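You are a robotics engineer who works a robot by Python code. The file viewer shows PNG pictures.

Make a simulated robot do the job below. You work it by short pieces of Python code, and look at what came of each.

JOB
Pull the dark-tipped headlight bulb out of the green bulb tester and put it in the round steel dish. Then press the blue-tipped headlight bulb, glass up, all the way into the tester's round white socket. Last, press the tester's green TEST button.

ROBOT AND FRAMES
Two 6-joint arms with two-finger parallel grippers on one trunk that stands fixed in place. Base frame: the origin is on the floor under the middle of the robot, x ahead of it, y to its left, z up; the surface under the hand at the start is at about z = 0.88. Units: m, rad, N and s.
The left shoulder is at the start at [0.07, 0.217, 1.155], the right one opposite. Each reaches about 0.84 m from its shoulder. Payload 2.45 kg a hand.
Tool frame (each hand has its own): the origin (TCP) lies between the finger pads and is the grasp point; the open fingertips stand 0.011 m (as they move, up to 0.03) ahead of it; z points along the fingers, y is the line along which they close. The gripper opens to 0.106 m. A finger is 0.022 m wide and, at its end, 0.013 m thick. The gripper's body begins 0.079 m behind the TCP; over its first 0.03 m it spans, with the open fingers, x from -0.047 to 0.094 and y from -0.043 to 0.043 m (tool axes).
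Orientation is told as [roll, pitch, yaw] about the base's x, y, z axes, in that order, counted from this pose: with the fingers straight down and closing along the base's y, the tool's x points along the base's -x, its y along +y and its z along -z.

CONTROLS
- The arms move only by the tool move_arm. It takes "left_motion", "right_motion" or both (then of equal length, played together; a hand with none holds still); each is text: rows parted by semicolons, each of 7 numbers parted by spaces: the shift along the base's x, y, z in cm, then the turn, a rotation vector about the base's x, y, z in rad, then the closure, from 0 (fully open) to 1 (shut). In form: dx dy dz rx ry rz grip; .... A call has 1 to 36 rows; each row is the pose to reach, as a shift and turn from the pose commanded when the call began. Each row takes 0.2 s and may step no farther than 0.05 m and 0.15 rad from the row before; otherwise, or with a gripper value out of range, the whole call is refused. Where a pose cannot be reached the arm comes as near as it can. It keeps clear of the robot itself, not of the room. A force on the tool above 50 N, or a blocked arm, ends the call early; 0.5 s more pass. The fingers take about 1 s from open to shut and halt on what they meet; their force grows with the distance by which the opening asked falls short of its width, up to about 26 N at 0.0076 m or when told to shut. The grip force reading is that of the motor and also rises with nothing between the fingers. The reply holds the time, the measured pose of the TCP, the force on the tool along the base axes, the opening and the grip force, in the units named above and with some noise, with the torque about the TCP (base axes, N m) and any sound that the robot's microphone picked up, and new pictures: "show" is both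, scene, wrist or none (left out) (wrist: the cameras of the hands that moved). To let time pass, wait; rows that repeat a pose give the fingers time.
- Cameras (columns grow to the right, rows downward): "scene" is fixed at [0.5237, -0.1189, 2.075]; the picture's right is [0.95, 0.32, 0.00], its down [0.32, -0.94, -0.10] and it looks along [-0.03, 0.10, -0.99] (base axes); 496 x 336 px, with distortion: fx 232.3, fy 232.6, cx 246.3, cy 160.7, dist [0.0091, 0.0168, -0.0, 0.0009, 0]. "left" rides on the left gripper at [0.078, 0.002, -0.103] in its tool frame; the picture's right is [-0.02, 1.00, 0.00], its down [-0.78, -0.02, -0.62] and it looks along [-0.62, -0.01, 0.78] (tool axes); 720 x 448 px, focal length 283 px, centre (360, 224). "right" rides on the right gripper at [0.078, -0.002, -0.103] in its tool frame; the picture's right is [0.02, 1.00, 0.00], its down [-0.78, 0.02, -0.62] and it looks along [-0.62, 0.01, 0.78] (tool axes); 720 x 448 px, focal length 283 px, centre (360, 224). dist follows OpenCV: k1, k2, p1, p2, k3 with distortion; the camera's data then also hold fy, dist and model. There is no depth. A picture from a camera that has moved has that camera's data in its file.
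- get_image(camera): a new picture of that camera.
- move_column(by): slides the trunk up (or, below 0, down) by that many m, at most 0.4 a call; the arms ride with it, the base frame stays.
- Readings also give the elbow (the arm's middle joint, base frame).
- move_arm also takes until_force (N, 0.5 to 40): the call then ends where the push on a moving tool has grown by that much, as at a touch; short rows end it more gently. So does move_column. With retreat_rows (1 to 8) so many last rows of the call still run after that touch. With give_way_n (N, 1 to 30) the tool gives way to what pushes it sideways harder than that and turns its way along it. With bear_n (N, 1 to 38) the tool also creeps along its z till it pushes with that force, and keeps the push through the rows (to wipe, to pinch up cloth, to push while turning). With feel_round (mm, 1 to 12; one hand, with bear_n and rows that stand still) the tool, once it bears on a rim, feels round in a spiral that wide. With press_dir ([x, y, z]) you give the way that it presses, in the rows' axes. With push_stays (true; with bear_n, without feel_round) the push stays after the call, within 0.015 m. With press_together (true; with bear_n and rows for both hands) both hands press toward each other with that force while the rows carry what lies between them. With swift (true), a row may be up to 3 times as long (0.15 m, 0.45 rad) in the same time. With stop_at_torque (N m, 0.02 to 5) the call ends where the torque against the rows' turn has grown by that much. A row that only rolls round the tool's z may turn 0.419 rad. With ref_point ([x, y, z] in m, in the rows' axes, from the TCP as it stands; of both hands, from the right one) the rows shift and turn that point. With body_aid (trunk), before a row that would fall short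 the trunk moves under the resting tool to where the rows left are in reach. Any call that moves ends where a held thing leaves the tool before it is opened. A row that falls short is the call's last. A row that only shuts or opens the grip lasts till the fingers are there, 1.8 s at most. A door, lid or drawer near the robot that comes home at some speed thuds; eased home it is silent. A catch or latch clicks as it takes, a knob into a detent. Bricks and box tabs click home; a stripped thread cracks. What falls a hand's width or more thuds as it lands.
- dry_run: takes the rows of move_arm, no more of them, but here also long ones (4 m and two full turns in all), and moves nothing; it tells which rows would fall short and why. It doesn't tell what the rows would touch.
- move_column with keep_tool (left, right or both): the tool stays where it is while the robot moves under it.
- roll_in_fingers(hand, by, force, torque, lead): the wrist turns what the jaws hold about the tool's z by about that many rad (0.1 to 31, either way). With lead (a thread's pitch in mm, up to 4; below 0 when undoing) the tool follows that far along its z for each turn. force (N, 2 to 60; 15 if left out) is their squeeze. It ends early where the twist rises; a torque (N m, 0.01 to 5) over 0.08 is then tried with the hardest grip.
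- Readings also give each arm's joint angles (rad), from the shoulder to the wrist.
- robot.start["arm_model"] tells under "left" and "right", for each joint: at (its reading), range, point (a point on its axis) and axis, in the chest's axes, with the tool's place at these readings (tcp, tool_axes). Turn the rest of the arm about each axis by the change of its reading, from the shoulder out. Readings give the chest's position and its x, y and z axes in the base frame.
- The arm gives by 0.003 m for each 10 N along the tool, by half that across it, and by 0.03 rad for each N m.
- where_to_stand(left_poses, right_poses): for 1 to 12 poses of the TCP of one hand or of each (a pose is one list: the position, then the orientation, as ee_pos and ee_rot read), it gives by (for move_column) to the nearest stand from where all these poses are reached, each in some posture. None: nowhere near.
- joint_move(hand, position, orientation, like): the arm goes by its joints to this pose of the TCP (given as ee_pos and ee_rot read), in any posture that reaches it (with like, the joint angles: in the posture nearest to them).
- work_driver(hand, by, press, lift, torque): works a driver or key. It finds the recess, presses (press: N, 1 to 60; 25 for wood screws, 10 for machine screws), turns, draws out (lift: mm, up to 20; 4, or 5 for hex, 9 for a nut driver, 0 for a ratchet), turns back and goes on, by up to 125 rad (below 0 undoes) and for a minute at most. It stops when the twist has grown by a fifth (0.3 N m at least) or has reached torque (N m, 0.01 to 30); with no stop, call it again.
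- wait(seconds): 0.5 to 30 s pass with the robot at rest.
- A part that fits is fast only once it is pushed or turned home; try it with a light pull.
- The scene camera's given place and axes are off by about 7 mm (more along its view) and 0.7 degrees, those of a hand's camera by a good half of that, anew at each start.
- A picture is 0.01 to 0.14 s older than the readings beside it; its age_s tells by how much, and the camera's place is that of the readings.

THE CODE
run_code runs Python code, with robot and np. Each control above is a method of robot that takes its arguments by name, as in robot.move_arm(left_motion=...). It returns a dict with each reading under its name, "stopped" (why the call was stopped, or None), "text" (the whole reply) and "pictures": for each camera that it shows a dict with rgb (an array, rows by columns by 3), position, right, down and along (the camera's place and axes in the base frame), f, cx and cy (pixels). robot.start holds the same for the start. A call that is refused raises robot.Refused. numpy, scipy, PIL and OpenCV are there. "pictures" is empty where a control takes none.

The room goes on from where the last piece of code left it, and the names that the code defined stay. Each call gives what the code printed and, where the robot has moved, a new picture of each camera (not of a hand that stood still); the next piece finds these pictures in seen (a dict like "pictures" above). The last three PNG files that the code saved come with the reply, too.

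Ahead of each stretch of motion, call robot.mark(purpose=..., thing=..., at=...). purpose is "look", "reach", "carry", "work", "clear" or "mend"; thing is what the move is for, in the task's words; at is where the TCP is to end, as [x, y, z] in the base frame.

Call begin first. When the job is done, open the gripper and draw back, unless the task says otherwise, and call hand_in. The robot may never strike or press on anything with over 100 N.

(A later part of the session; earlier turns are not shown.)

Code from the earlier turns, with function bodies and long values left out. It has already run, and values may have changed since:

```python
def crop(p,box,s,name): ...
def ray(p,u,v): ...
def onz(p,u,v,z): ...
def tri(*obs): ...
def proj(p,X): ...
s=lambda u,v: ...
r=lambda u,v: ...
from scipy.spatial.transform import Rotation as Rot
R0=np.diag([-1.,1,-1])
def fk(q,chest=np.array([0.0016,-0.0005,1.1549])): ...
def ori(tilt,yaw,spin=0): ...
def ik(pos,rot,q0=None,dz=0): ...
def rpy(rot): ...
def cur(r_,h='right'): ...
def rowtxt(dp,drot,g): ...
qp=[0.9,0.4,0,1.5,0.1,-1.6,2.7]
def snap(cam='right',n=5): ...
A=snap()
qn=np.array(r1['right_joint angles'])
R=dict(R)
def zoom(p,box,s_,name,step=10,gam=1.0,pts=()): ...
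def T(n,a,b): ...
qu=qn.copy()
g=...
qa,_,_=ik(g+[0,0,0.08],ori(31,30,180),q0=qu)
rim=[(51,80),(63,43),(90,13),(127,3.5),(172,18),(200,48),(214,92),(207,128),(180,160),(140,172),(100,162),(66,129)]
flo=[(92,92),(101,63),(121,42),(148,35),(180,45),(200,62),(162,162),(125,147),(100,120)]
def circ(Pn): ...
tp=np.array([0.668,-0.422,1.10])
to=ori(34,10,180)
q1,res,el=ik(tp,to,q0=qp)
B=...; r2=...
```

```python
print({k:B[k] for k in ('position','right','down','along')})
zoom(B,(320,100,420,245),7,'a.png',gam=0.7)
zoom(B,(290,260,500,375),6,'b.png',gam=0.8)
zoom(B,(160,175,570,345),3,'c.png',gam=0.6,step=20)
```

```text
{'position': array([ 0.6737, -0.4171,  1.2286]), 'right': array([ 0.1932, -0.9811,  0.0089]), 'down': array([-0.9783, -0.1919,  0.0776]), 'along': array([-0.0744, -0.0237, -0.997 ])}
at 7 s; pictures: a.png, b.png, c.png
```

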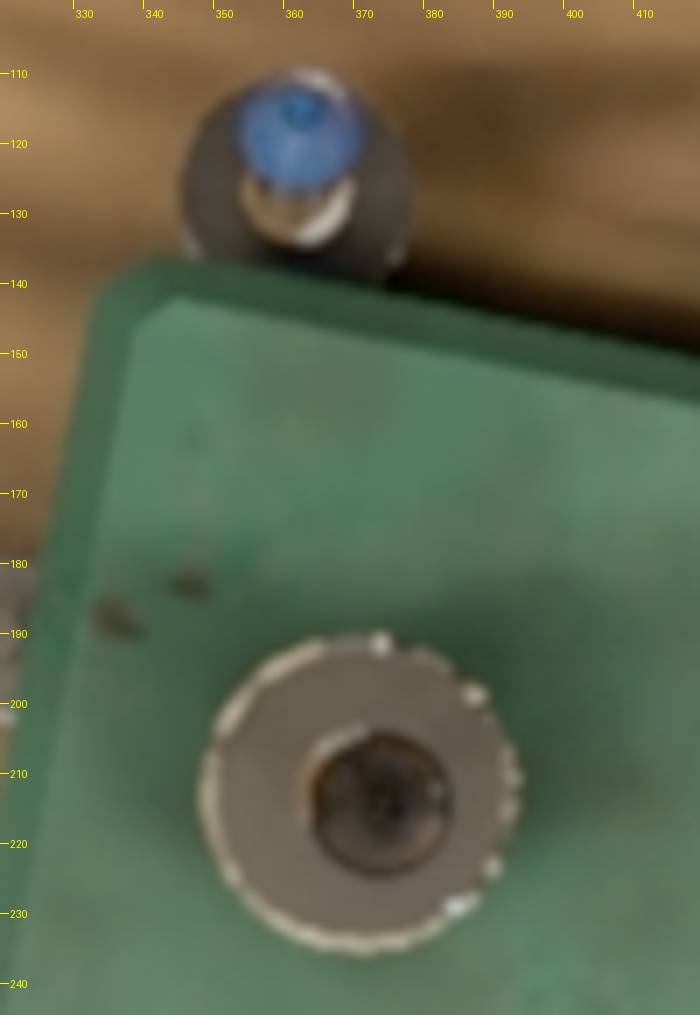

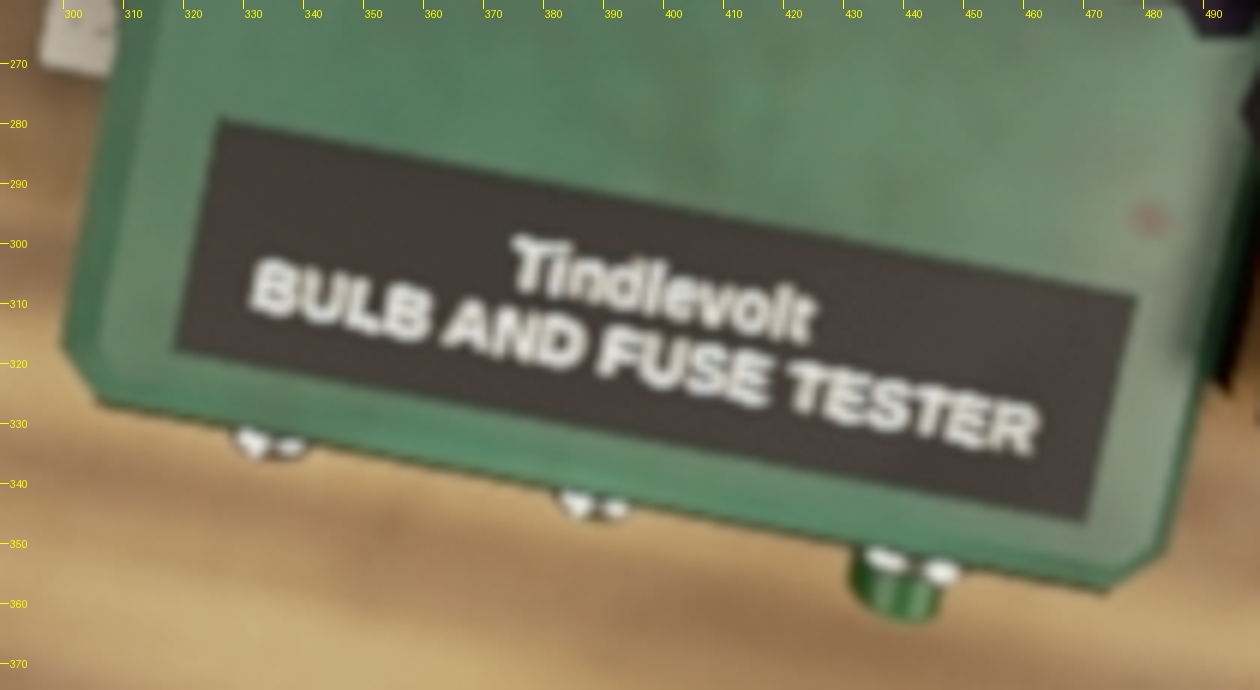

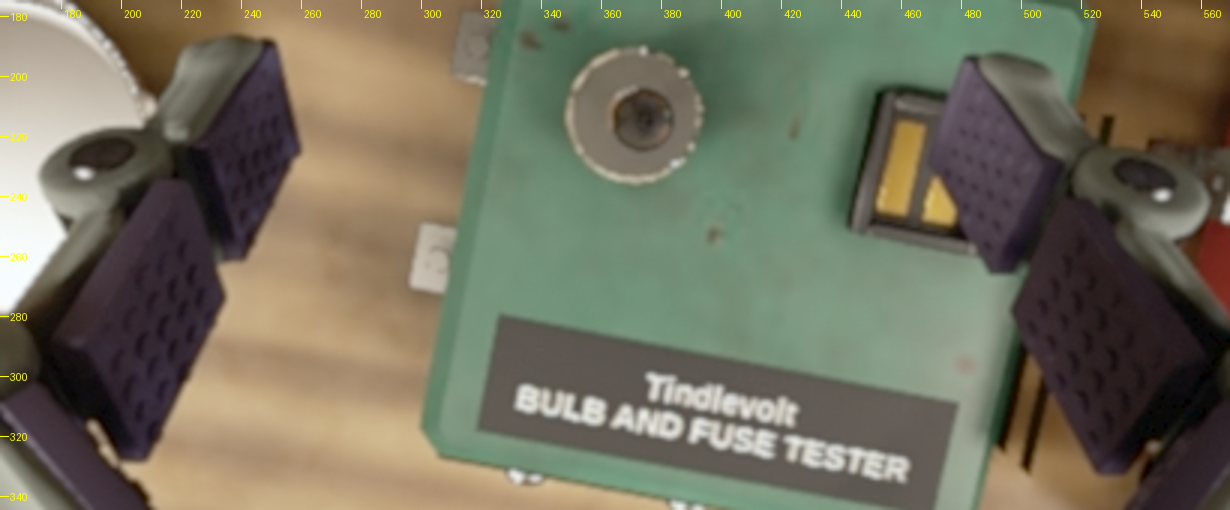

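```python
def T3(n,a,b,c): print(n,*tri(*[(p,*x) for p,x in ((A,a),(R,b),(B,c)) if x is not None]))
T3('label FL',(322,216.5),(378.5,240),(318.3,318))
T3('label BL',(337.3,173.3),(377,255.3),(326,279))
T3('label FR',(482.7,275),(290,238),(470.7,346.7))
T3('dark tip',(418,67.5),(360.5,311),(374.5,214.5))
T3('base top',(405.5,91.5),(360.5,293),(371,212.7))
T3('base top AB',(405.5,91.5),None,(371,212.7))
T3('blue tip',None,(370.2,308),(362.3,114.5))
T3('blue cap',None,(370.2,306.3),(362.3,118.5))
T3('button',(441.5,289.5),(301,216.5),(438.5,360))
for z in (0.905,0.91,0.915): print('blue flange',z,onz(B,362,126.5,z).round(4),np.linalg.norm(onz(B,345.2,126.5,z)-onz(B,378.8,126.5,z)))
print('dark flange',onz(B,371,212.7,0.989),np.linalg.norm(onz(B,349.7,212.7,0.989)-onz(B,392.3,212.7,0.989)),np.linalg.norm(onz(B,364,214.5,1.02)-onz(B,384.3,214.5,1.02)))
print('back edge',onz(B,344,136,0.953),onz(B,419,150.3,0.953),onz(B,345,142.5,0.959))
def totool(p,r_):
    pos,o=cur(r_);Rt=o.as_matrix()@R0;q=dict(p)
    q['position']=Rt.T@(np.array(p['position'])-pos)
    for k in('right','down','along'):q[k]=Rt.T@np.array(p[k])
    return q
Bt=totool(B,r2);print({k:Bt[k].round(4) for k in ('position','right','down','along')})
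def onx(p,u,v,x,ax=0):
    o,d=ray(p,u,v);return (o+d*(x-o[ax])/d[ax]).round(4)
for uv,y in (((251,188.5),-0.053),((259.5,225),-0.053),((241,260),-0.053),((481,193.5),0.053),((469,229.5),0.053),((489,265),0.053)):
    print(uv,onx(Bt,*uv,y,1))
```

```text
label FL [ 0.554  -0.4022  0.9587] [0.0012, 0.0004, 0.0012]
label BL [ 0.5934 -0.4023  0.9568] [0.001, 0.0005, 0.0011]
label FR [ 0.5533 -0.5568  0.9574] [0.0009, 0.001, 0.001]
dark tip [ 0.6666 -0.4315  1.0261] [0.0012, 0.0006, 0.001]
base top [ 0.6661 -0.4313  0.9861] [0.0015, 0.0007, 0.0014]
base top AB [ 0.6668 -0.4315  0.9802] [0.0009, 0.0009]
blue tip [ 0.7543 -0.407   0.9584] [0.0012, 0.0012]
blue cap [ 0.7514 -0.4074  0.9561] [0.0009, 0.0009]
button [ 0.5224 -0.5371  0.9351] [0.0012, 0.0018, 0.0009]
blue flange 0.905 [ 0.7573 -0.4059  0.905 ] 0.03758684948893297
blue flange 0.91 [ 0.756 -0.406  0.91 ] 0.0370060885264958
blue flange 0.915 [ 0.7547 -0.4062  0.915 ] 0.03642532756405862
dark flange [ 0.66704668 -0.43009316  0.989     ] 0.03614013986691549 0.01500391819834817
back edge [ 0.73285685 -0.39238947  0.953     ] [ 0.73370377 -0.46554505  0.953     ] [ 0.72590441 -0.39496894  0.959     ]
{'position': array([ 0.0769, -0.0041, -0.1021]), 'right': array([ 2.230e-02,  9.997e-01, -7.000e-04]), 'down': array([-0.7832,  0.0169, -0.6215]), 'along': array([-0.6213,  0.0144,  0.7835])}
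(251, 188.5) [ 0.0073 -0.053   0.0108]
(259.5, 225) [-0.0137 -0.053   0.0099]
(241, 260) [-0.0114 -0.053  -0.0169]
(481, 193.5) [0.0086 0.053  0.0081]
(469, 229.5) [-0.0126  0.053   0.0079]
(489, 265) [-0.0105  0.053  -0.0185]
at 7 s; pictures: none, as the robot has not moved
```

```python
from scipy.spatial.transform import Slerp
from scipy.interpolate import CubicSpline
cmd={'p':tp.copy(),'o':to,'g':0.0}
def rows_to(way,n,g=None,gspan=(0,1),ease=True):
    """way: list of (pos, rot); smooth path from the commanded pose"""
    ps=[cmd['p']]+[np.array(w[0],float) for w in way];os_=[cmd['o']]+[w[1] for w in way]
    d=[max(np.linalg.norm(ps[i+1]-ps[i]),0.25*(os_[i+1]*os_[i].inv()).magnitude(),1e-5) for i in range(len(way))]
    s_=np.r_[0,np.cumsum(d)]/sum(d)
    from scipy.interpolate import PchipInterpolator
    f=PchipInterpolator(s_,np.array(ps));sl=Slerp(s_,Rot.concatenate(os_))
    g=cmd['g'] if g is None else g;out=[]
    for k in range(1,n+1):
        t=k/n;u=(0.5*t+0.5*(3*t*t-2*t**3)) if ease else t;u=min(u,s_[-1])
        gg=cmd['g']+(g-cmd['g'])*np.clip((t-gspan[0])/(gspan[1]-gspan[0]),0,1)
        out.append(rowtxt(f(u)-cmd['p'],sl(u)*cmd['o'].inv(),gg))
    return '; '.join(out),ps[-1],os_[-1],g
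def go(way,n,g=None,gspan=(0,1),ease=True,dry=False,**kw):
    txt,p,o,g=rows_to(way,n,g,gspan,ease)
    if dry: return robot.dry_run(right_motion=txt)['text']
    r_=robot.move_arm(right_motion=txt,**kw)
    if r_['stopped']: p,o=cur(r_)
    cmd.update(p=p,o=o,g=g)
    rep(r_);return r_
def rep(r_):
    print('\n'.join(l for l in r_['text'].split('\n') if not l.startswith(('left_','chest axes'))))
def hv(yaw): return np.array([np.cos(np.radians(yaw)),np.sin(np.radians(yaw)),0])
og=ori(30,9,180);zt=og.apply([0,0,-1])
gd=np.array([0.669,-0.430,0.9965])+0.008*hv(9)-0.03*zt;print(gd)
pre=gd+[0,0,0.010]
print(go([(pre,og)],6,g=0.66,dry=True))
robot.mark(purpose='reach',thing='dark-tipped headlight bulb',at=gd.tolist())
r3=go([(pre,og)],6,g=0.66,gspan=(0,0.8))
C=snap();zoom(C,(260,130,470,330),5,'a.png',gam=0.6)
```

```text
[ 0.66208618 -0.43109504  1.02248076]
every row is in reach
time_s: 9.3
right_ee_pos: [0.6628, -0.4303, 1.0326]
right_ee_rot: [0.003, 0.526, -2.983]
right_ft_force: [0.9, -0.3, 0.1]
right_ft_torque: [-0.02, -0.03, 0.03]
right_gripper_width: 0.0359
right_grip_force: 0.0
right_joint angles: [0.976, 0.572, 0.0, 1.243, 0.595, -1.756, 2.84]
right_elbow: [0.2942, -0.3776, 1.0379]
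right joints allow a turn about the tool's z of: [0.175, -5.76]
trunk travel left (down, up): [-0.627, 0.313]
chest position: [0.0033, 0.0008, 1.1545]
at 9 s; pictures: scene, right, a.png
```

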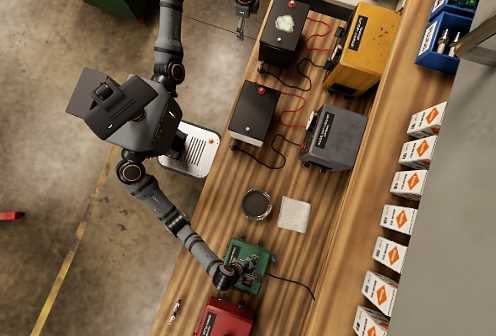

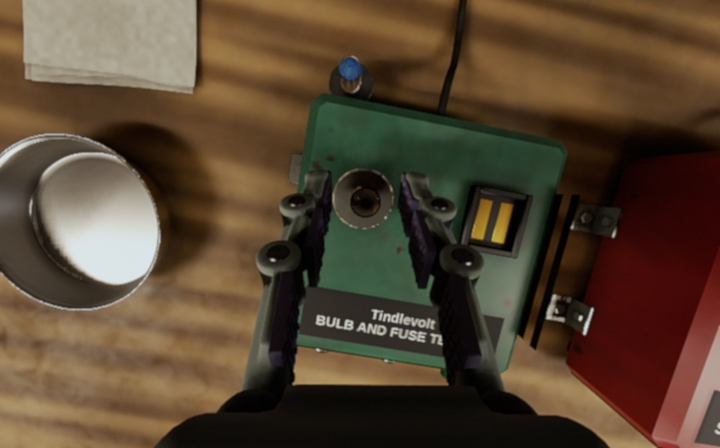

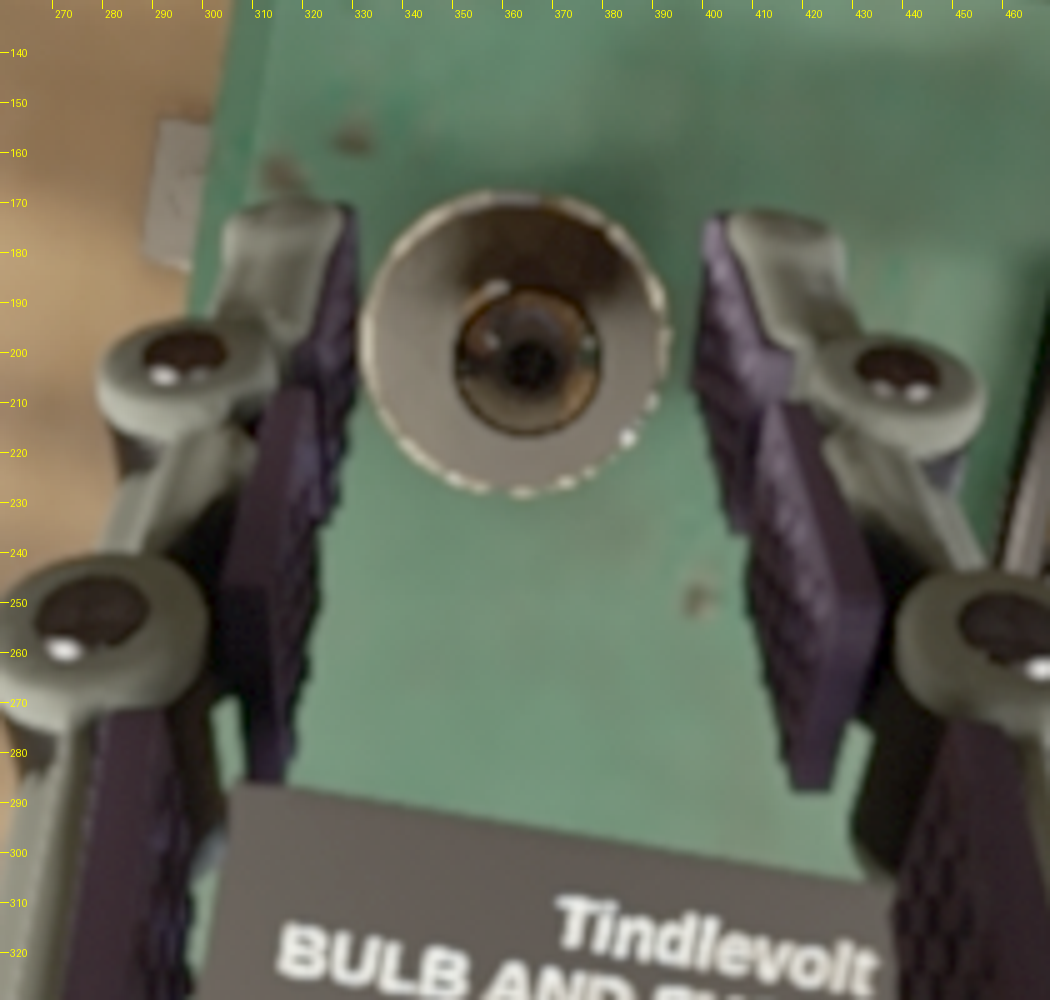

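```python
Ct=totool(C,r3)
for uv,x in (((330.5,170.5),0.0084),((401.5,172.5),0.0084),((398,205),-0.0132),((331,203),-0.0132)):
    print(uv,onx(Ct,*uv,x))
print('flange',tri((B,371,212.7),(C,362.8,198.2),(A,405.5,91.5)),onz(C,362.8,198.2,0.987),np.linalg.norm(onz(C,333.3,198.2,0.987)-onz(C,392,198.2,0.987)))
print('blue tip',tri((B,362.3,114.5),(C,349.3,62),(R,370.2,308)))
print('spot',tri((B,398,253),(C,399.5,249.5),(A,423,157.5)))
zoom(C,(310,40,400,120),10,'a.png',gam=0.7)
```

```text
(330.5, 170.5) [ 0.0084 -0.0146  0.0225]
(401.5, 172.5) [0.0084 0.0204 0.0219]
(398, 205) [-0.0132  0.0213  0.025 ]
(331, 203) [-0.0132 -0.0155  0.0257]
flange (array([ 0.6666, -0.4317,  0.9807]), [0.0012, 0.0006, 0.0006]) [ 0.66665978 -0.43210527  0.987     ] 0.035737420877020296
blue tip (array([ 0.7532, -0.4075,  0.959 ]), [0.0018, 0.0014, 0.0008])
spot (array([ 0.6316, -0.4675,  0.9504]), [0.001, 0.0002, 0.0009])
at 9 s; pictures: a.png
```

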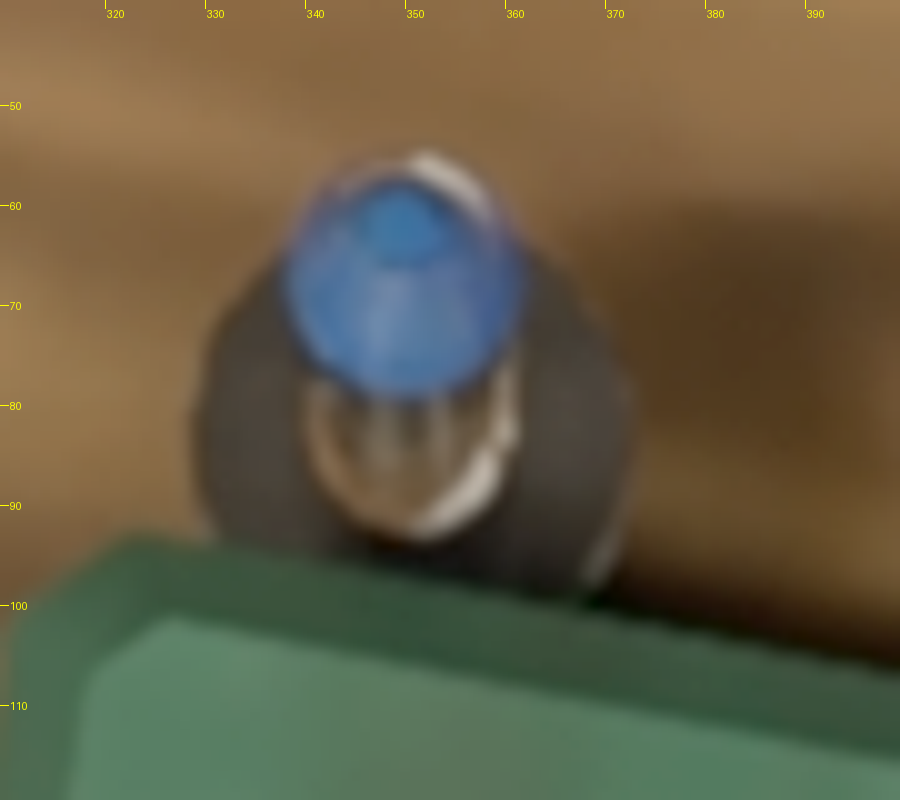

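```python
gd=cmd['p']+np.array([0,0,-0.014])-0.003*hv(9)
robot.mark(purpose='reach',thing='dark-tipped headlight bulb',at=gd.tolist())
txt='; '.join([rowtxt((gd-cmd['p'])*0.6,Rot.identity(),0.68),rowtxt(gd-cmd['p'],Rot.identity(),0.72),rowtxt(gd-cmd['p'],Rot.identity(),0.95)])
r4=robot.move_arm(right_motion=txt);cmd.update(p=gd.copy(),g=0.95);rep(r4)
D=snap();zoom(D,(290,130,440,280),7,'a.png',gam=0.6)
```

```text
time_s: 10.6
right_ee_pos: [0.6586, -0.4326, 1.0177]
right_ee_rot: [0.002, 0.52, -2.983]
right_ft_force: [1.3, -0.9, 0.0]
right_ft_torque: [-0.03, 0.0, -0.05]
right_gripper_width: 0.0155
right_grip_force: 22.9
right_joint angles: [0.93, 0.585, 0.0, 1.269, 0.616, -1.737, 2.848]
right_elbow: [0.2856, -0.3812, 1.031]
right joints allow a turn about the tool's z of: [0.175, -5.76]
trunk travel left (down, up): [-0.627, 0.313]
chest position: [0.0032, 0.0006, 1.1545]
at 11 s; pictures: scene, right, a.png
```

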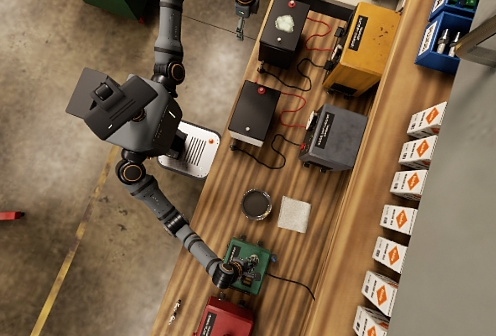

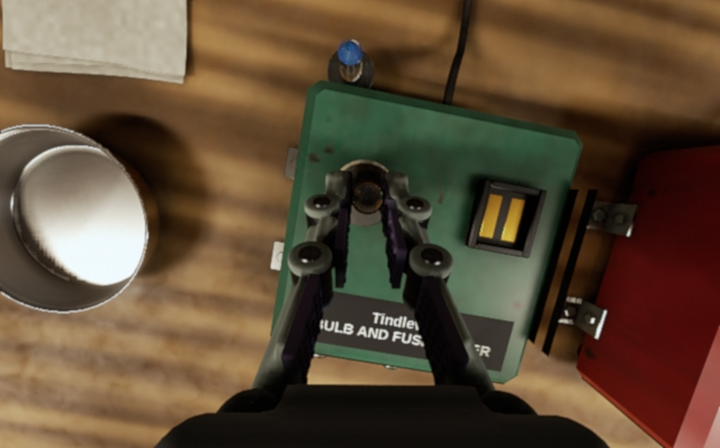

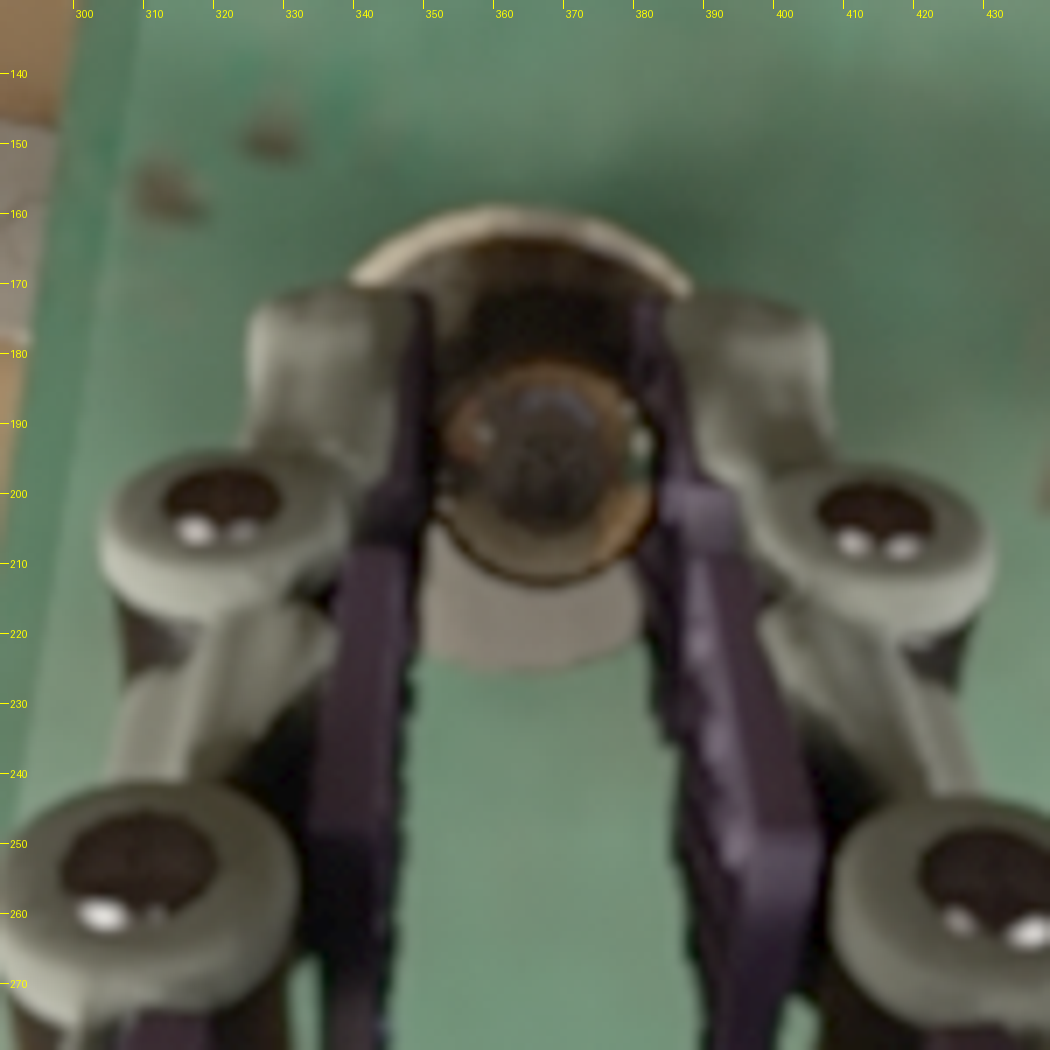

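```python
up=cmd['p']+[0,0,0.052]
robot.mark(purpose='work',thing='dark-tipped headlight bulb',at=up.tolist())
txt='; '.join(rowtxt([0,0,z],Rot.identity(),0.95) for z in (0.002,0.005,0.009,0.014,0.020,0.027,0.035,0.044,0.052))
r5=robot.move_arm(right_motion=txt);cmd.update(p=up.copy());rep(r5)
E=snap();zoom(E,(290,130,440,280),7,'a.png',gam=0.6)
```

```text
time_s: 12.9
right_ee_pos: [0.658, -0.4322, 1.071]
right_ee_rot: [0.002, 0.52, -2.983]
right_ft_force: [-0.7, -0.2, -1.8]
right_ft_torque: [-0.03, 0.01, -0.01]
right_gripper_width: 0.0155
right_grip_force: 22.9
right_joint angles: [1.072, 0.56, 0.0, 1.218, 0.565, -1.831, 2.833]
right_elbow: [0.3063, -0.375, 1.0616]
right joints allow a turn about the tool's z of: [0.175, -5.76]
trunk travel left (down, up): [-0.627, 0.313]
chest position: [0.0033, 0.0008, 1.1545]
at 13 s; pictures: scene, right, a.png
```

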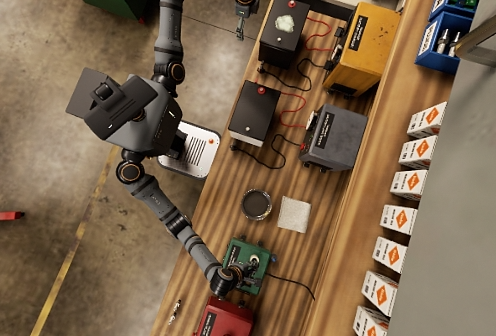

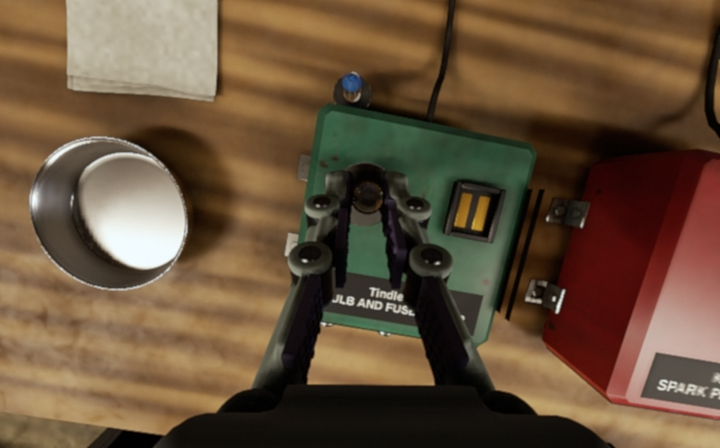

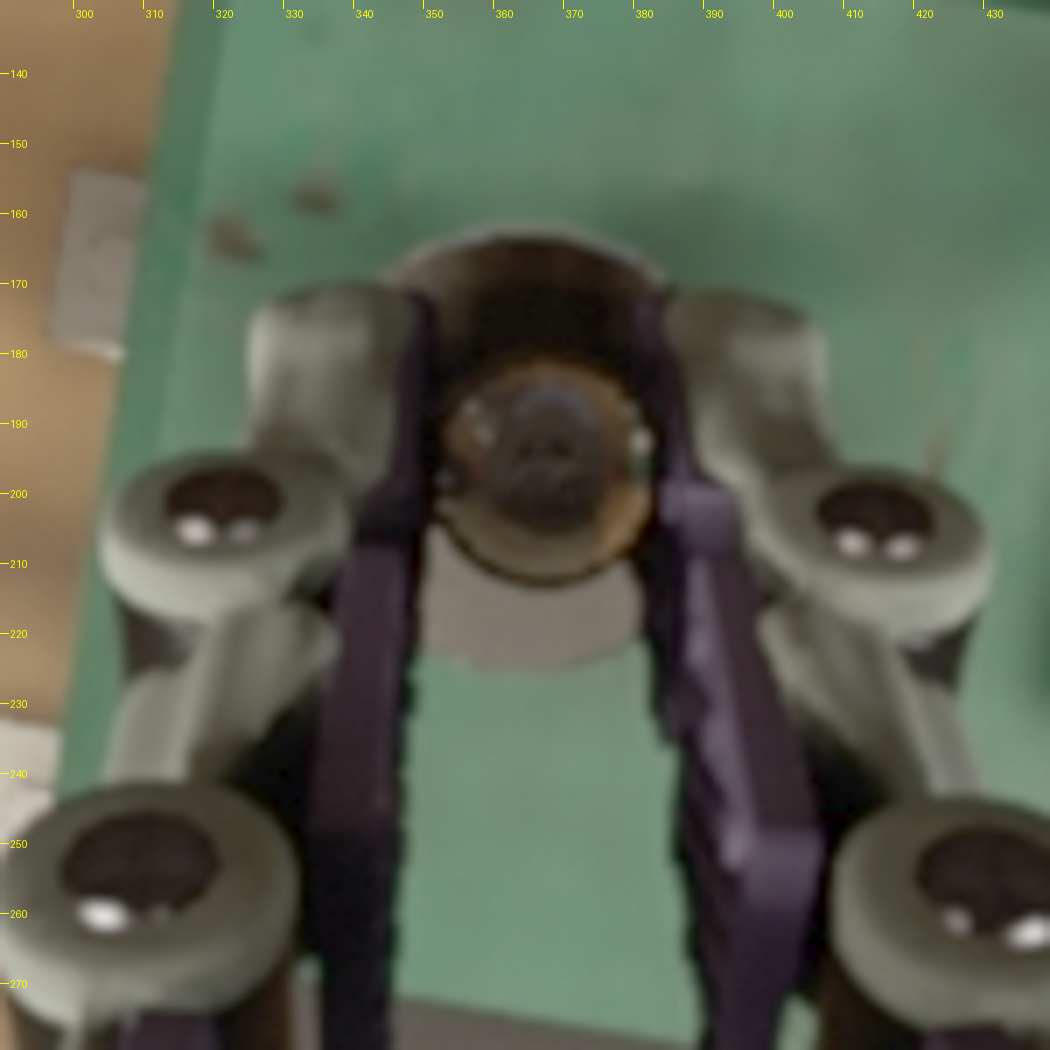

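```python
zoom(E,(15,120,205,300),5,'a.png',step=20)
rimE=[(30,210),(38,177),(60,148),(100,136),(140,146),(175,175),(189,215),(180,255),(150,282),(110,290),(70,280),(40,248)]
for z in (0.905,0.91,0.915,0.92,0.925,0.93): print(z,circ([onz(E,*uv,z) for uv in rimE]),circ([onz(A,*uv,z) for uv in rim]))
od=ori(30,19,180)
dish=np.array([0.601,-0.198,0]);pd_=dish-0.008*hv(19)
way=[([0.635,-0.33,1.058],ori(30,14,180)),([pd_[0]+0.004,pd_[1]-0.025,1.015],ori(30,19,180)),([pd_[0],pd_[1],0.968],od)]
q=np.array(r5['right_joint angles'])
for w in way+[([pd_[0],pd_[1],0.945],od)]: print(ik(np.array(w[0]),w[1],q0=q))
print(go(way+[([pd_[0],pd_[1],0.945],od)],12,dry=True))
```

```text
0.905 (array([ 0.5927, -0.1813]), np.float64(0.0809), np.float64(0.0019)) (array([ 0.5998, -0.1827]), np.float64(0.0789), np.float64(0.0009))
0.91 (array([ 0.5941, -0.1854]), np.float64(0.0795), np.float64(0.0019)) (array([ 0.5996, -0.1867]), np.float64(0.0776), np.float64(0.0009))
0.915 (array([ 0.5954, -0.1896]), np.float64(0.0781), np.float64(0.0019)) (array([ 0.5994, -0.1907]), np.float64(0.0763), np.float64(0.0009))
0.92 (array([ 0.5968, -0.1938]), np.float64(0.0768), np.float64(0.0018)) (array([ 0.5991, -0.1947]), np.float64(0.075), np.float64(0.0009))
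0.925 (array([ 0.5982, -0.1979]), np.float64(0.0754), np.float64(0.0018)) (array([ 0.5989, -0.1987]), np.float64(0.0736), np.float64(0.0009))
0.93 (array([ 0.5995, -0.2021]), np.float64(0.074), np.float64(0.0018)) (array([ 0.5987, -0.2027]), np.float64(0.0723), np.float64(0.0009))
(array([ 0.92,  0.42,  0.  ,  1.53,  0.54, -1.94,  2.96]), 0.0, array([ 0.3 , -0.34,  1.01]))
(array([ 0.72,  0.18,  0.  ,  1.81,  0.38, -2.01,  2.98]), 0.0018, array([ 0.29, -0.27,  0.95]))
(array([ 0.6 ,  0.08,  0.  ,  1.85,  0.26, -1.94,  2.94]), 0.0, array([ 0.26, -0.24,  0.93]))
(array([ 0.54,  0.08,  0.  ,  1.85,  0.25, -1.88,  2.93]), 0.0, array([ 0.25, -0.24,  0.92]))
every row is in reach
at 13 s; pictures: scene, a.png
```

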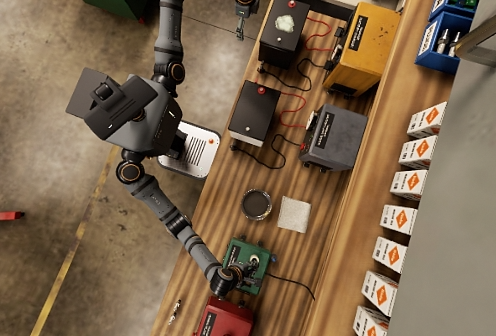

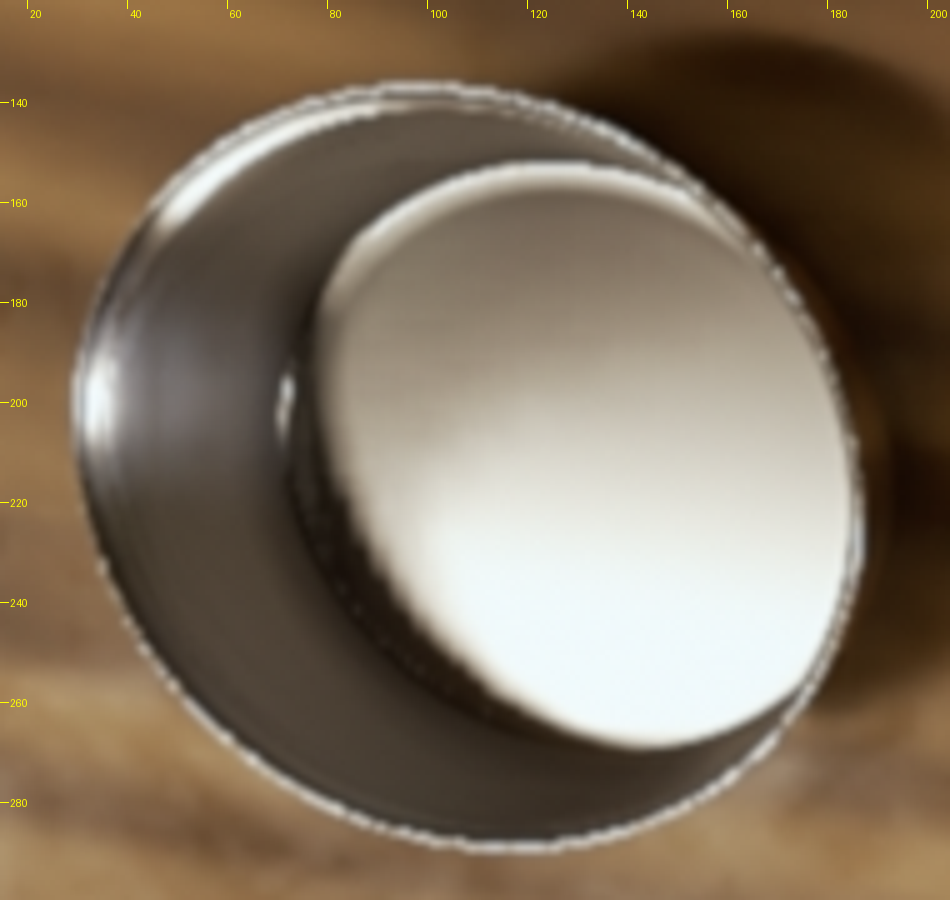

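```python
od=ori(30,21,180);pd_=dish-0.008*hv(21)
way=[([0.635,-0.33,1.056],ori(30,16,180)),([pd_[0]+0.004,pd_[1]-0.022,1.008],od),([pd_[0],pd_[1],0.970],od)]
robot.mark(purpose='carry',thing='dark-tipped headlight bulb',at=[pd_[0],pd_[1],0.952])
r6=go(way,11)
F=snap();crop(F,(0,0,720,448),2,'a.png')
```

```text
time_s: 16.7
right_ee_pos: [0.5924, -0.2011, 0.9703]
right_ee_rot: [0.004, 0.519, -2.777]
right_ft_force: [-0.1, -0.1, 0.0]
right_ft_torque: [-0.01, 0.02, 0.02]
right_gripper_width: 0.0155
right_grip_force: 22.1
right_joint angles: [0.606, 0.101, 0.0, 1.855, 0.298, -1.953, 2.925]
right_elbow: [0.2627, -0.2472, 0.9297]
right joints allow a turn about the tool's z of: [0.0, -5.934]
trunk travel left (down, up): [-0.627, 0.313]
chest position: [0.0028, 0.0008, 1.1553]
at 17 s; pictures: scene, right, a.png
```

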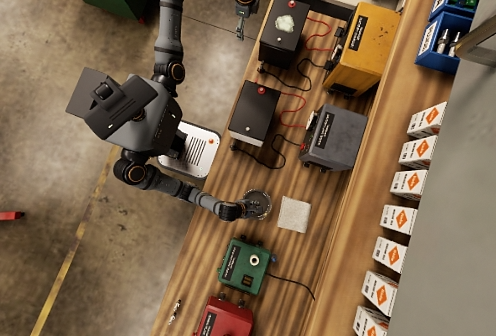

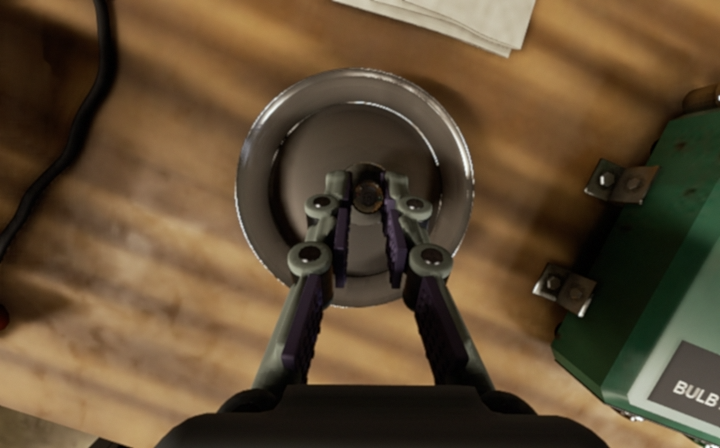

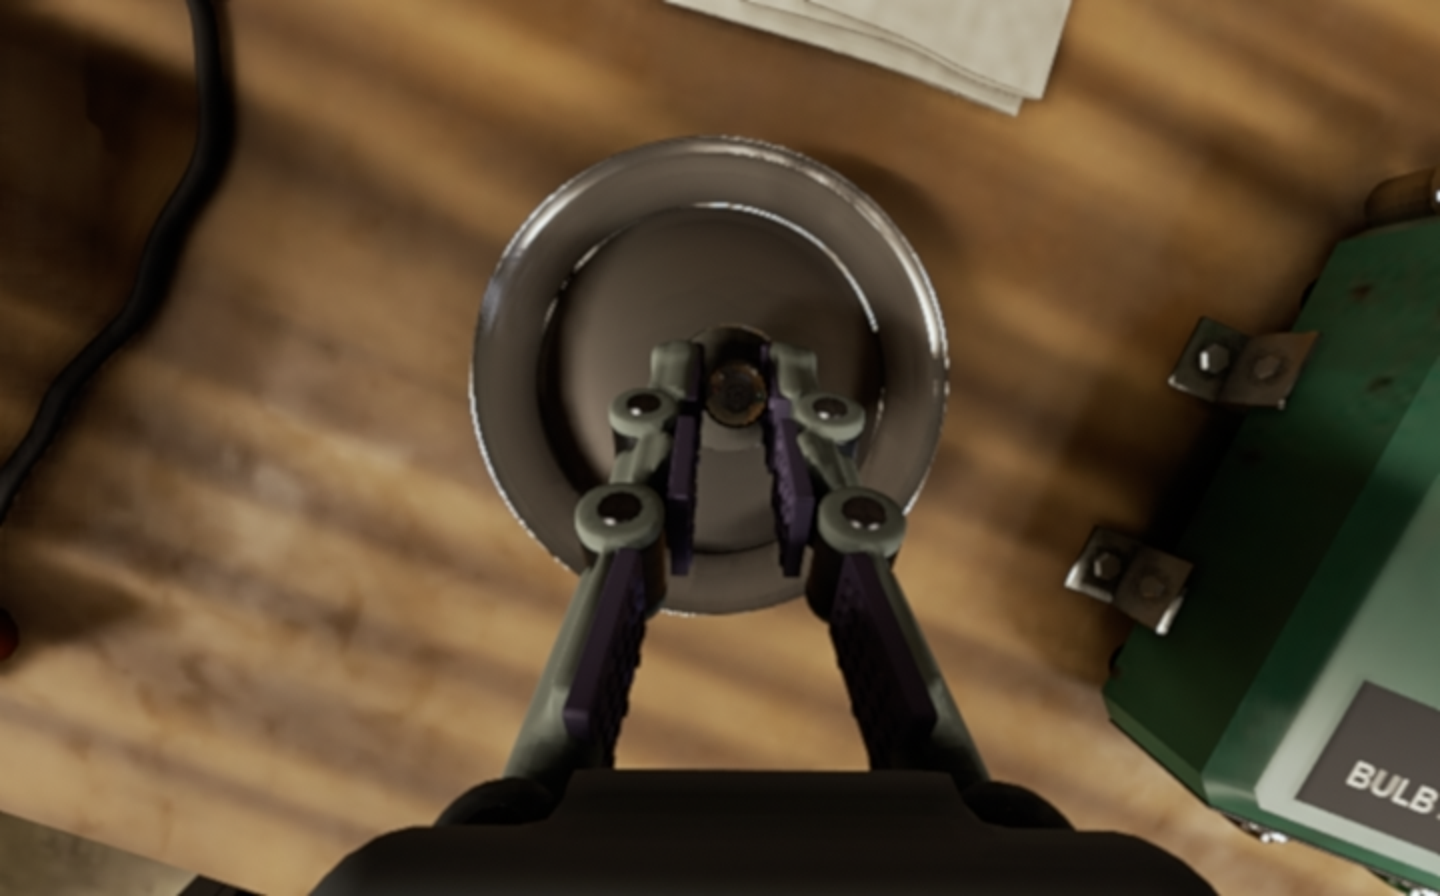

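```python
txt='; '.join(rowtxt([0,0,-z],Rot.identity(),0.95) for z in np.arange(0.003,0.0361,0.003))
r7=robot.move_arm(right_motion=txt,until_force=2.5);rep(r7)
G=snap();zoom(G,(290,130,440,280),7,'a.png',gam=0.6)
Sg=snap('scene',6);zoom(Sg,(215,180,295,300),8,'b.png',gam=0.8)
```

```text
time_s: 18.2
right_ee_pos: [0.594, -0.2013, 0.9624]
right_ee_rot: [0.002, 0.519, -2.777]
right_ft_force: [0.7, -0.1, 1.5]
right_ft_torque: [0.0, -0.02, -0.02]
right_gripper_width: 0.0155
right_grip_force: 22.6
right_joint angles: [0.588, 0.101, 0.0, 1.852, 0.297, -1.932, 2.92]
right_elbow: [0.2595, -0.2477, 0.9248]
right joints allow a turn about the tool's z of: [0.0, -5.934]
trunk travel left (down, up): [-0.628, 0.312]
chest position: [0.003, 0.0008, 1.1552]
stopped in row 5 (right hand): the force on the tool changed by as much as was asked; the commanded pose now lies on the row's line, as far along as the tool got
at 18 s; pictures: scene, right, a.png, b.png
```

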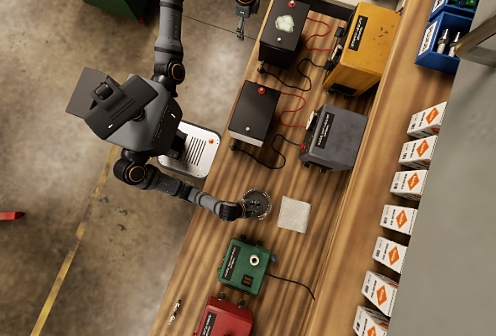

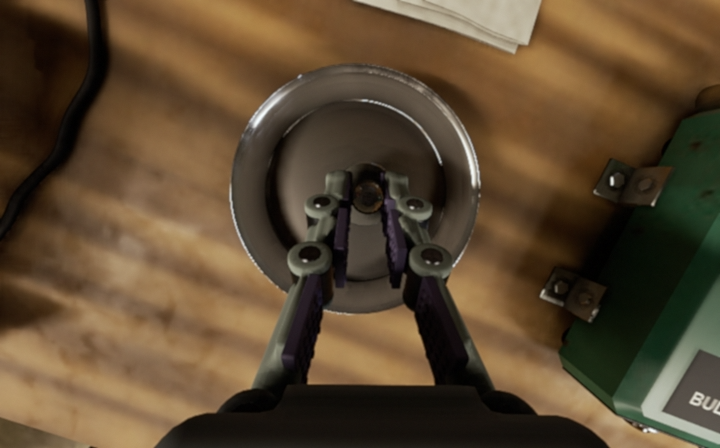

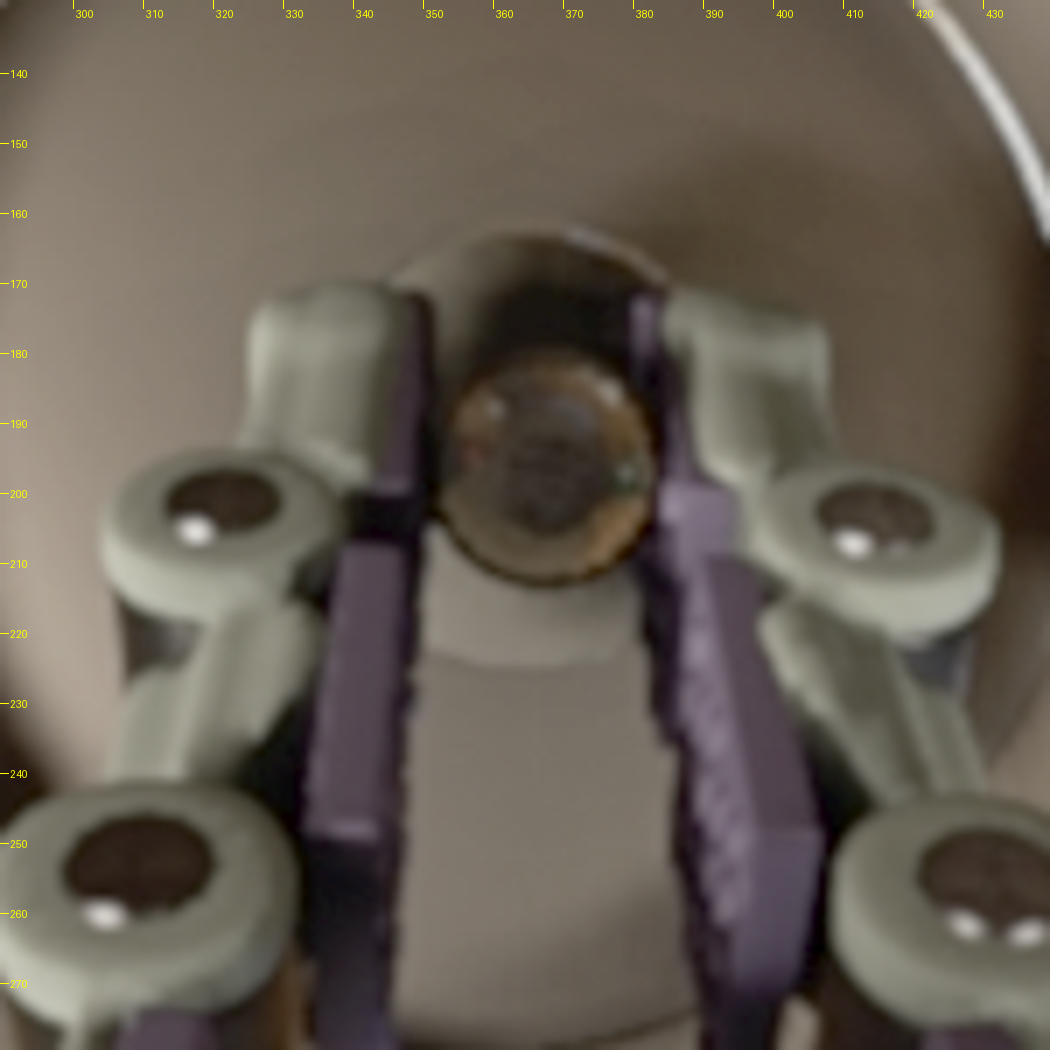

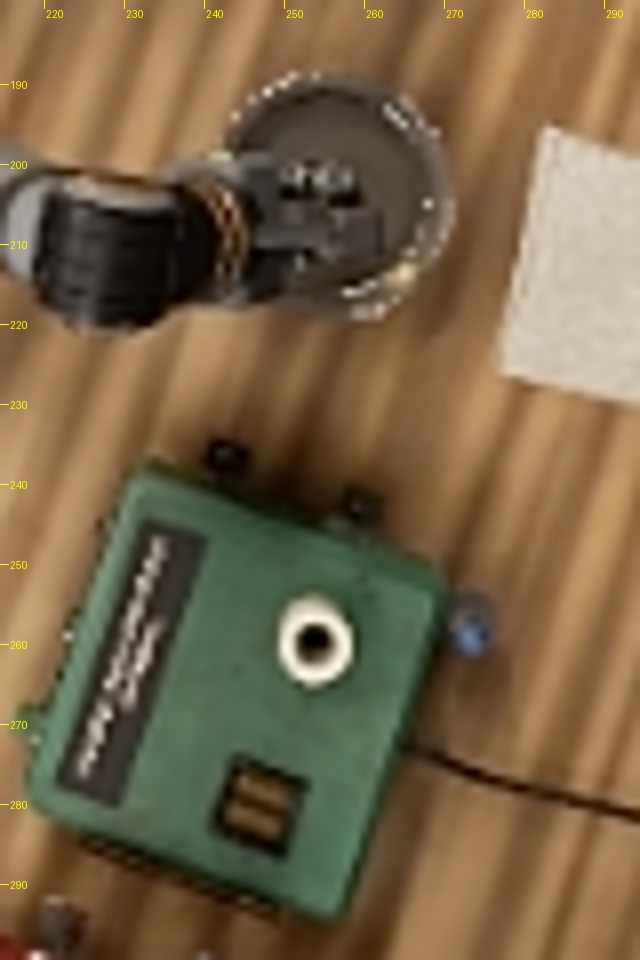

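```python
w=robot.wait(seconds=0.6);print(w['right_ft_force'],w['right_ee_pos'])
zoom(G,(220,50,490,320),4,'a.png',gam=0.7,step=20)
zoom(D,(310,30,400,110),10,'b.png',gam=0.7)
zoom(G,(520,130,720,350),4,'c.png',gam=0.7,step=20)
floG=[(266,190),(283,138),(320,108),(360,99),(400,110),(430,138),(443,165),(446,200),(365,281)]
floE=[(72,200),(85,168),(104,156),(125,152),(150,157),(163,170),(90,245),(120,265)]
for z in (0.875,0.88,0.885,0.89,0.895,0.9): print(z,circ([onz(G,*uv,z) for uv in floG]),circ([onz(A,*uv,z) for uv in flo]),circ([onz(E,*uv,z) for uv in floE]))
```

```text
[-0.4, -0.6, 0.8] [0.5932, -0.2019, 0.9617]
0.875 (array([ 0.5977, -0.1963]), np.float64(0.068), np.float64(0.0003)) (array([ 0.6004, -0.182 ]), np.float64(0.0653), np.float64(0.0012)) (array([ 0.5953, -0.1784]), np.float64(0.0649), np.float64(0.0013))
0.88 (array([ 0.5979, -0.1962]), np.float64(0.0664), np.float64(0.0003)) (array([ 0.6002, -0.1857]), np.float64(0.0643), np.float64(0.0012)) (array([ 0.5965, -0.1822]), np.float64(0.0639), np.float64(0.0013))
0.885 (array([ 0.5981, -0.1961]), np.float64(0.0649), np.float64(0.0003)) (array([ 0.6   , -0.1893]), np.float64(0.0633), np.float64(0.0011)) (array([ 0.5977, -0.1861]), np.float64(0.0629), np.float64(0.0013))
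0.89 (array([ 0.5983, -0.196 ]), np.float64(0.0633), np.float64(0.0003)) (array([ 0.5998, -0.193 ]), np.float64(0.0623), np.float64(0.0011)) (array([ 0.5989, -0.1899]), np.float64(0.0619), np.float64(0.0013))
0.895 (array([ 0.5985, -0.1959]), np.float64(0.0617), np.float64(0.0003)) (array([ 0.5996, -0.1966]), np.float64(0.0613), np.float64(0.0011)) (array([ 0.6001, -0.1937]), np.float64(0.0609), np.float64(0.0012))
0.9 (array([ 0.5987, -0.1957]), np.float64(0.0601), np.float64(0.0003)) (array([ 0.5994, -0.2003]), np.float64(0.0603), np.float64(0.0011)) (array([ 0.6013, -0.1976]), np.float64(0.0599), np.float64(0.0012))
at 19 s; pictures: scene, a.png, b.png, c.png
```

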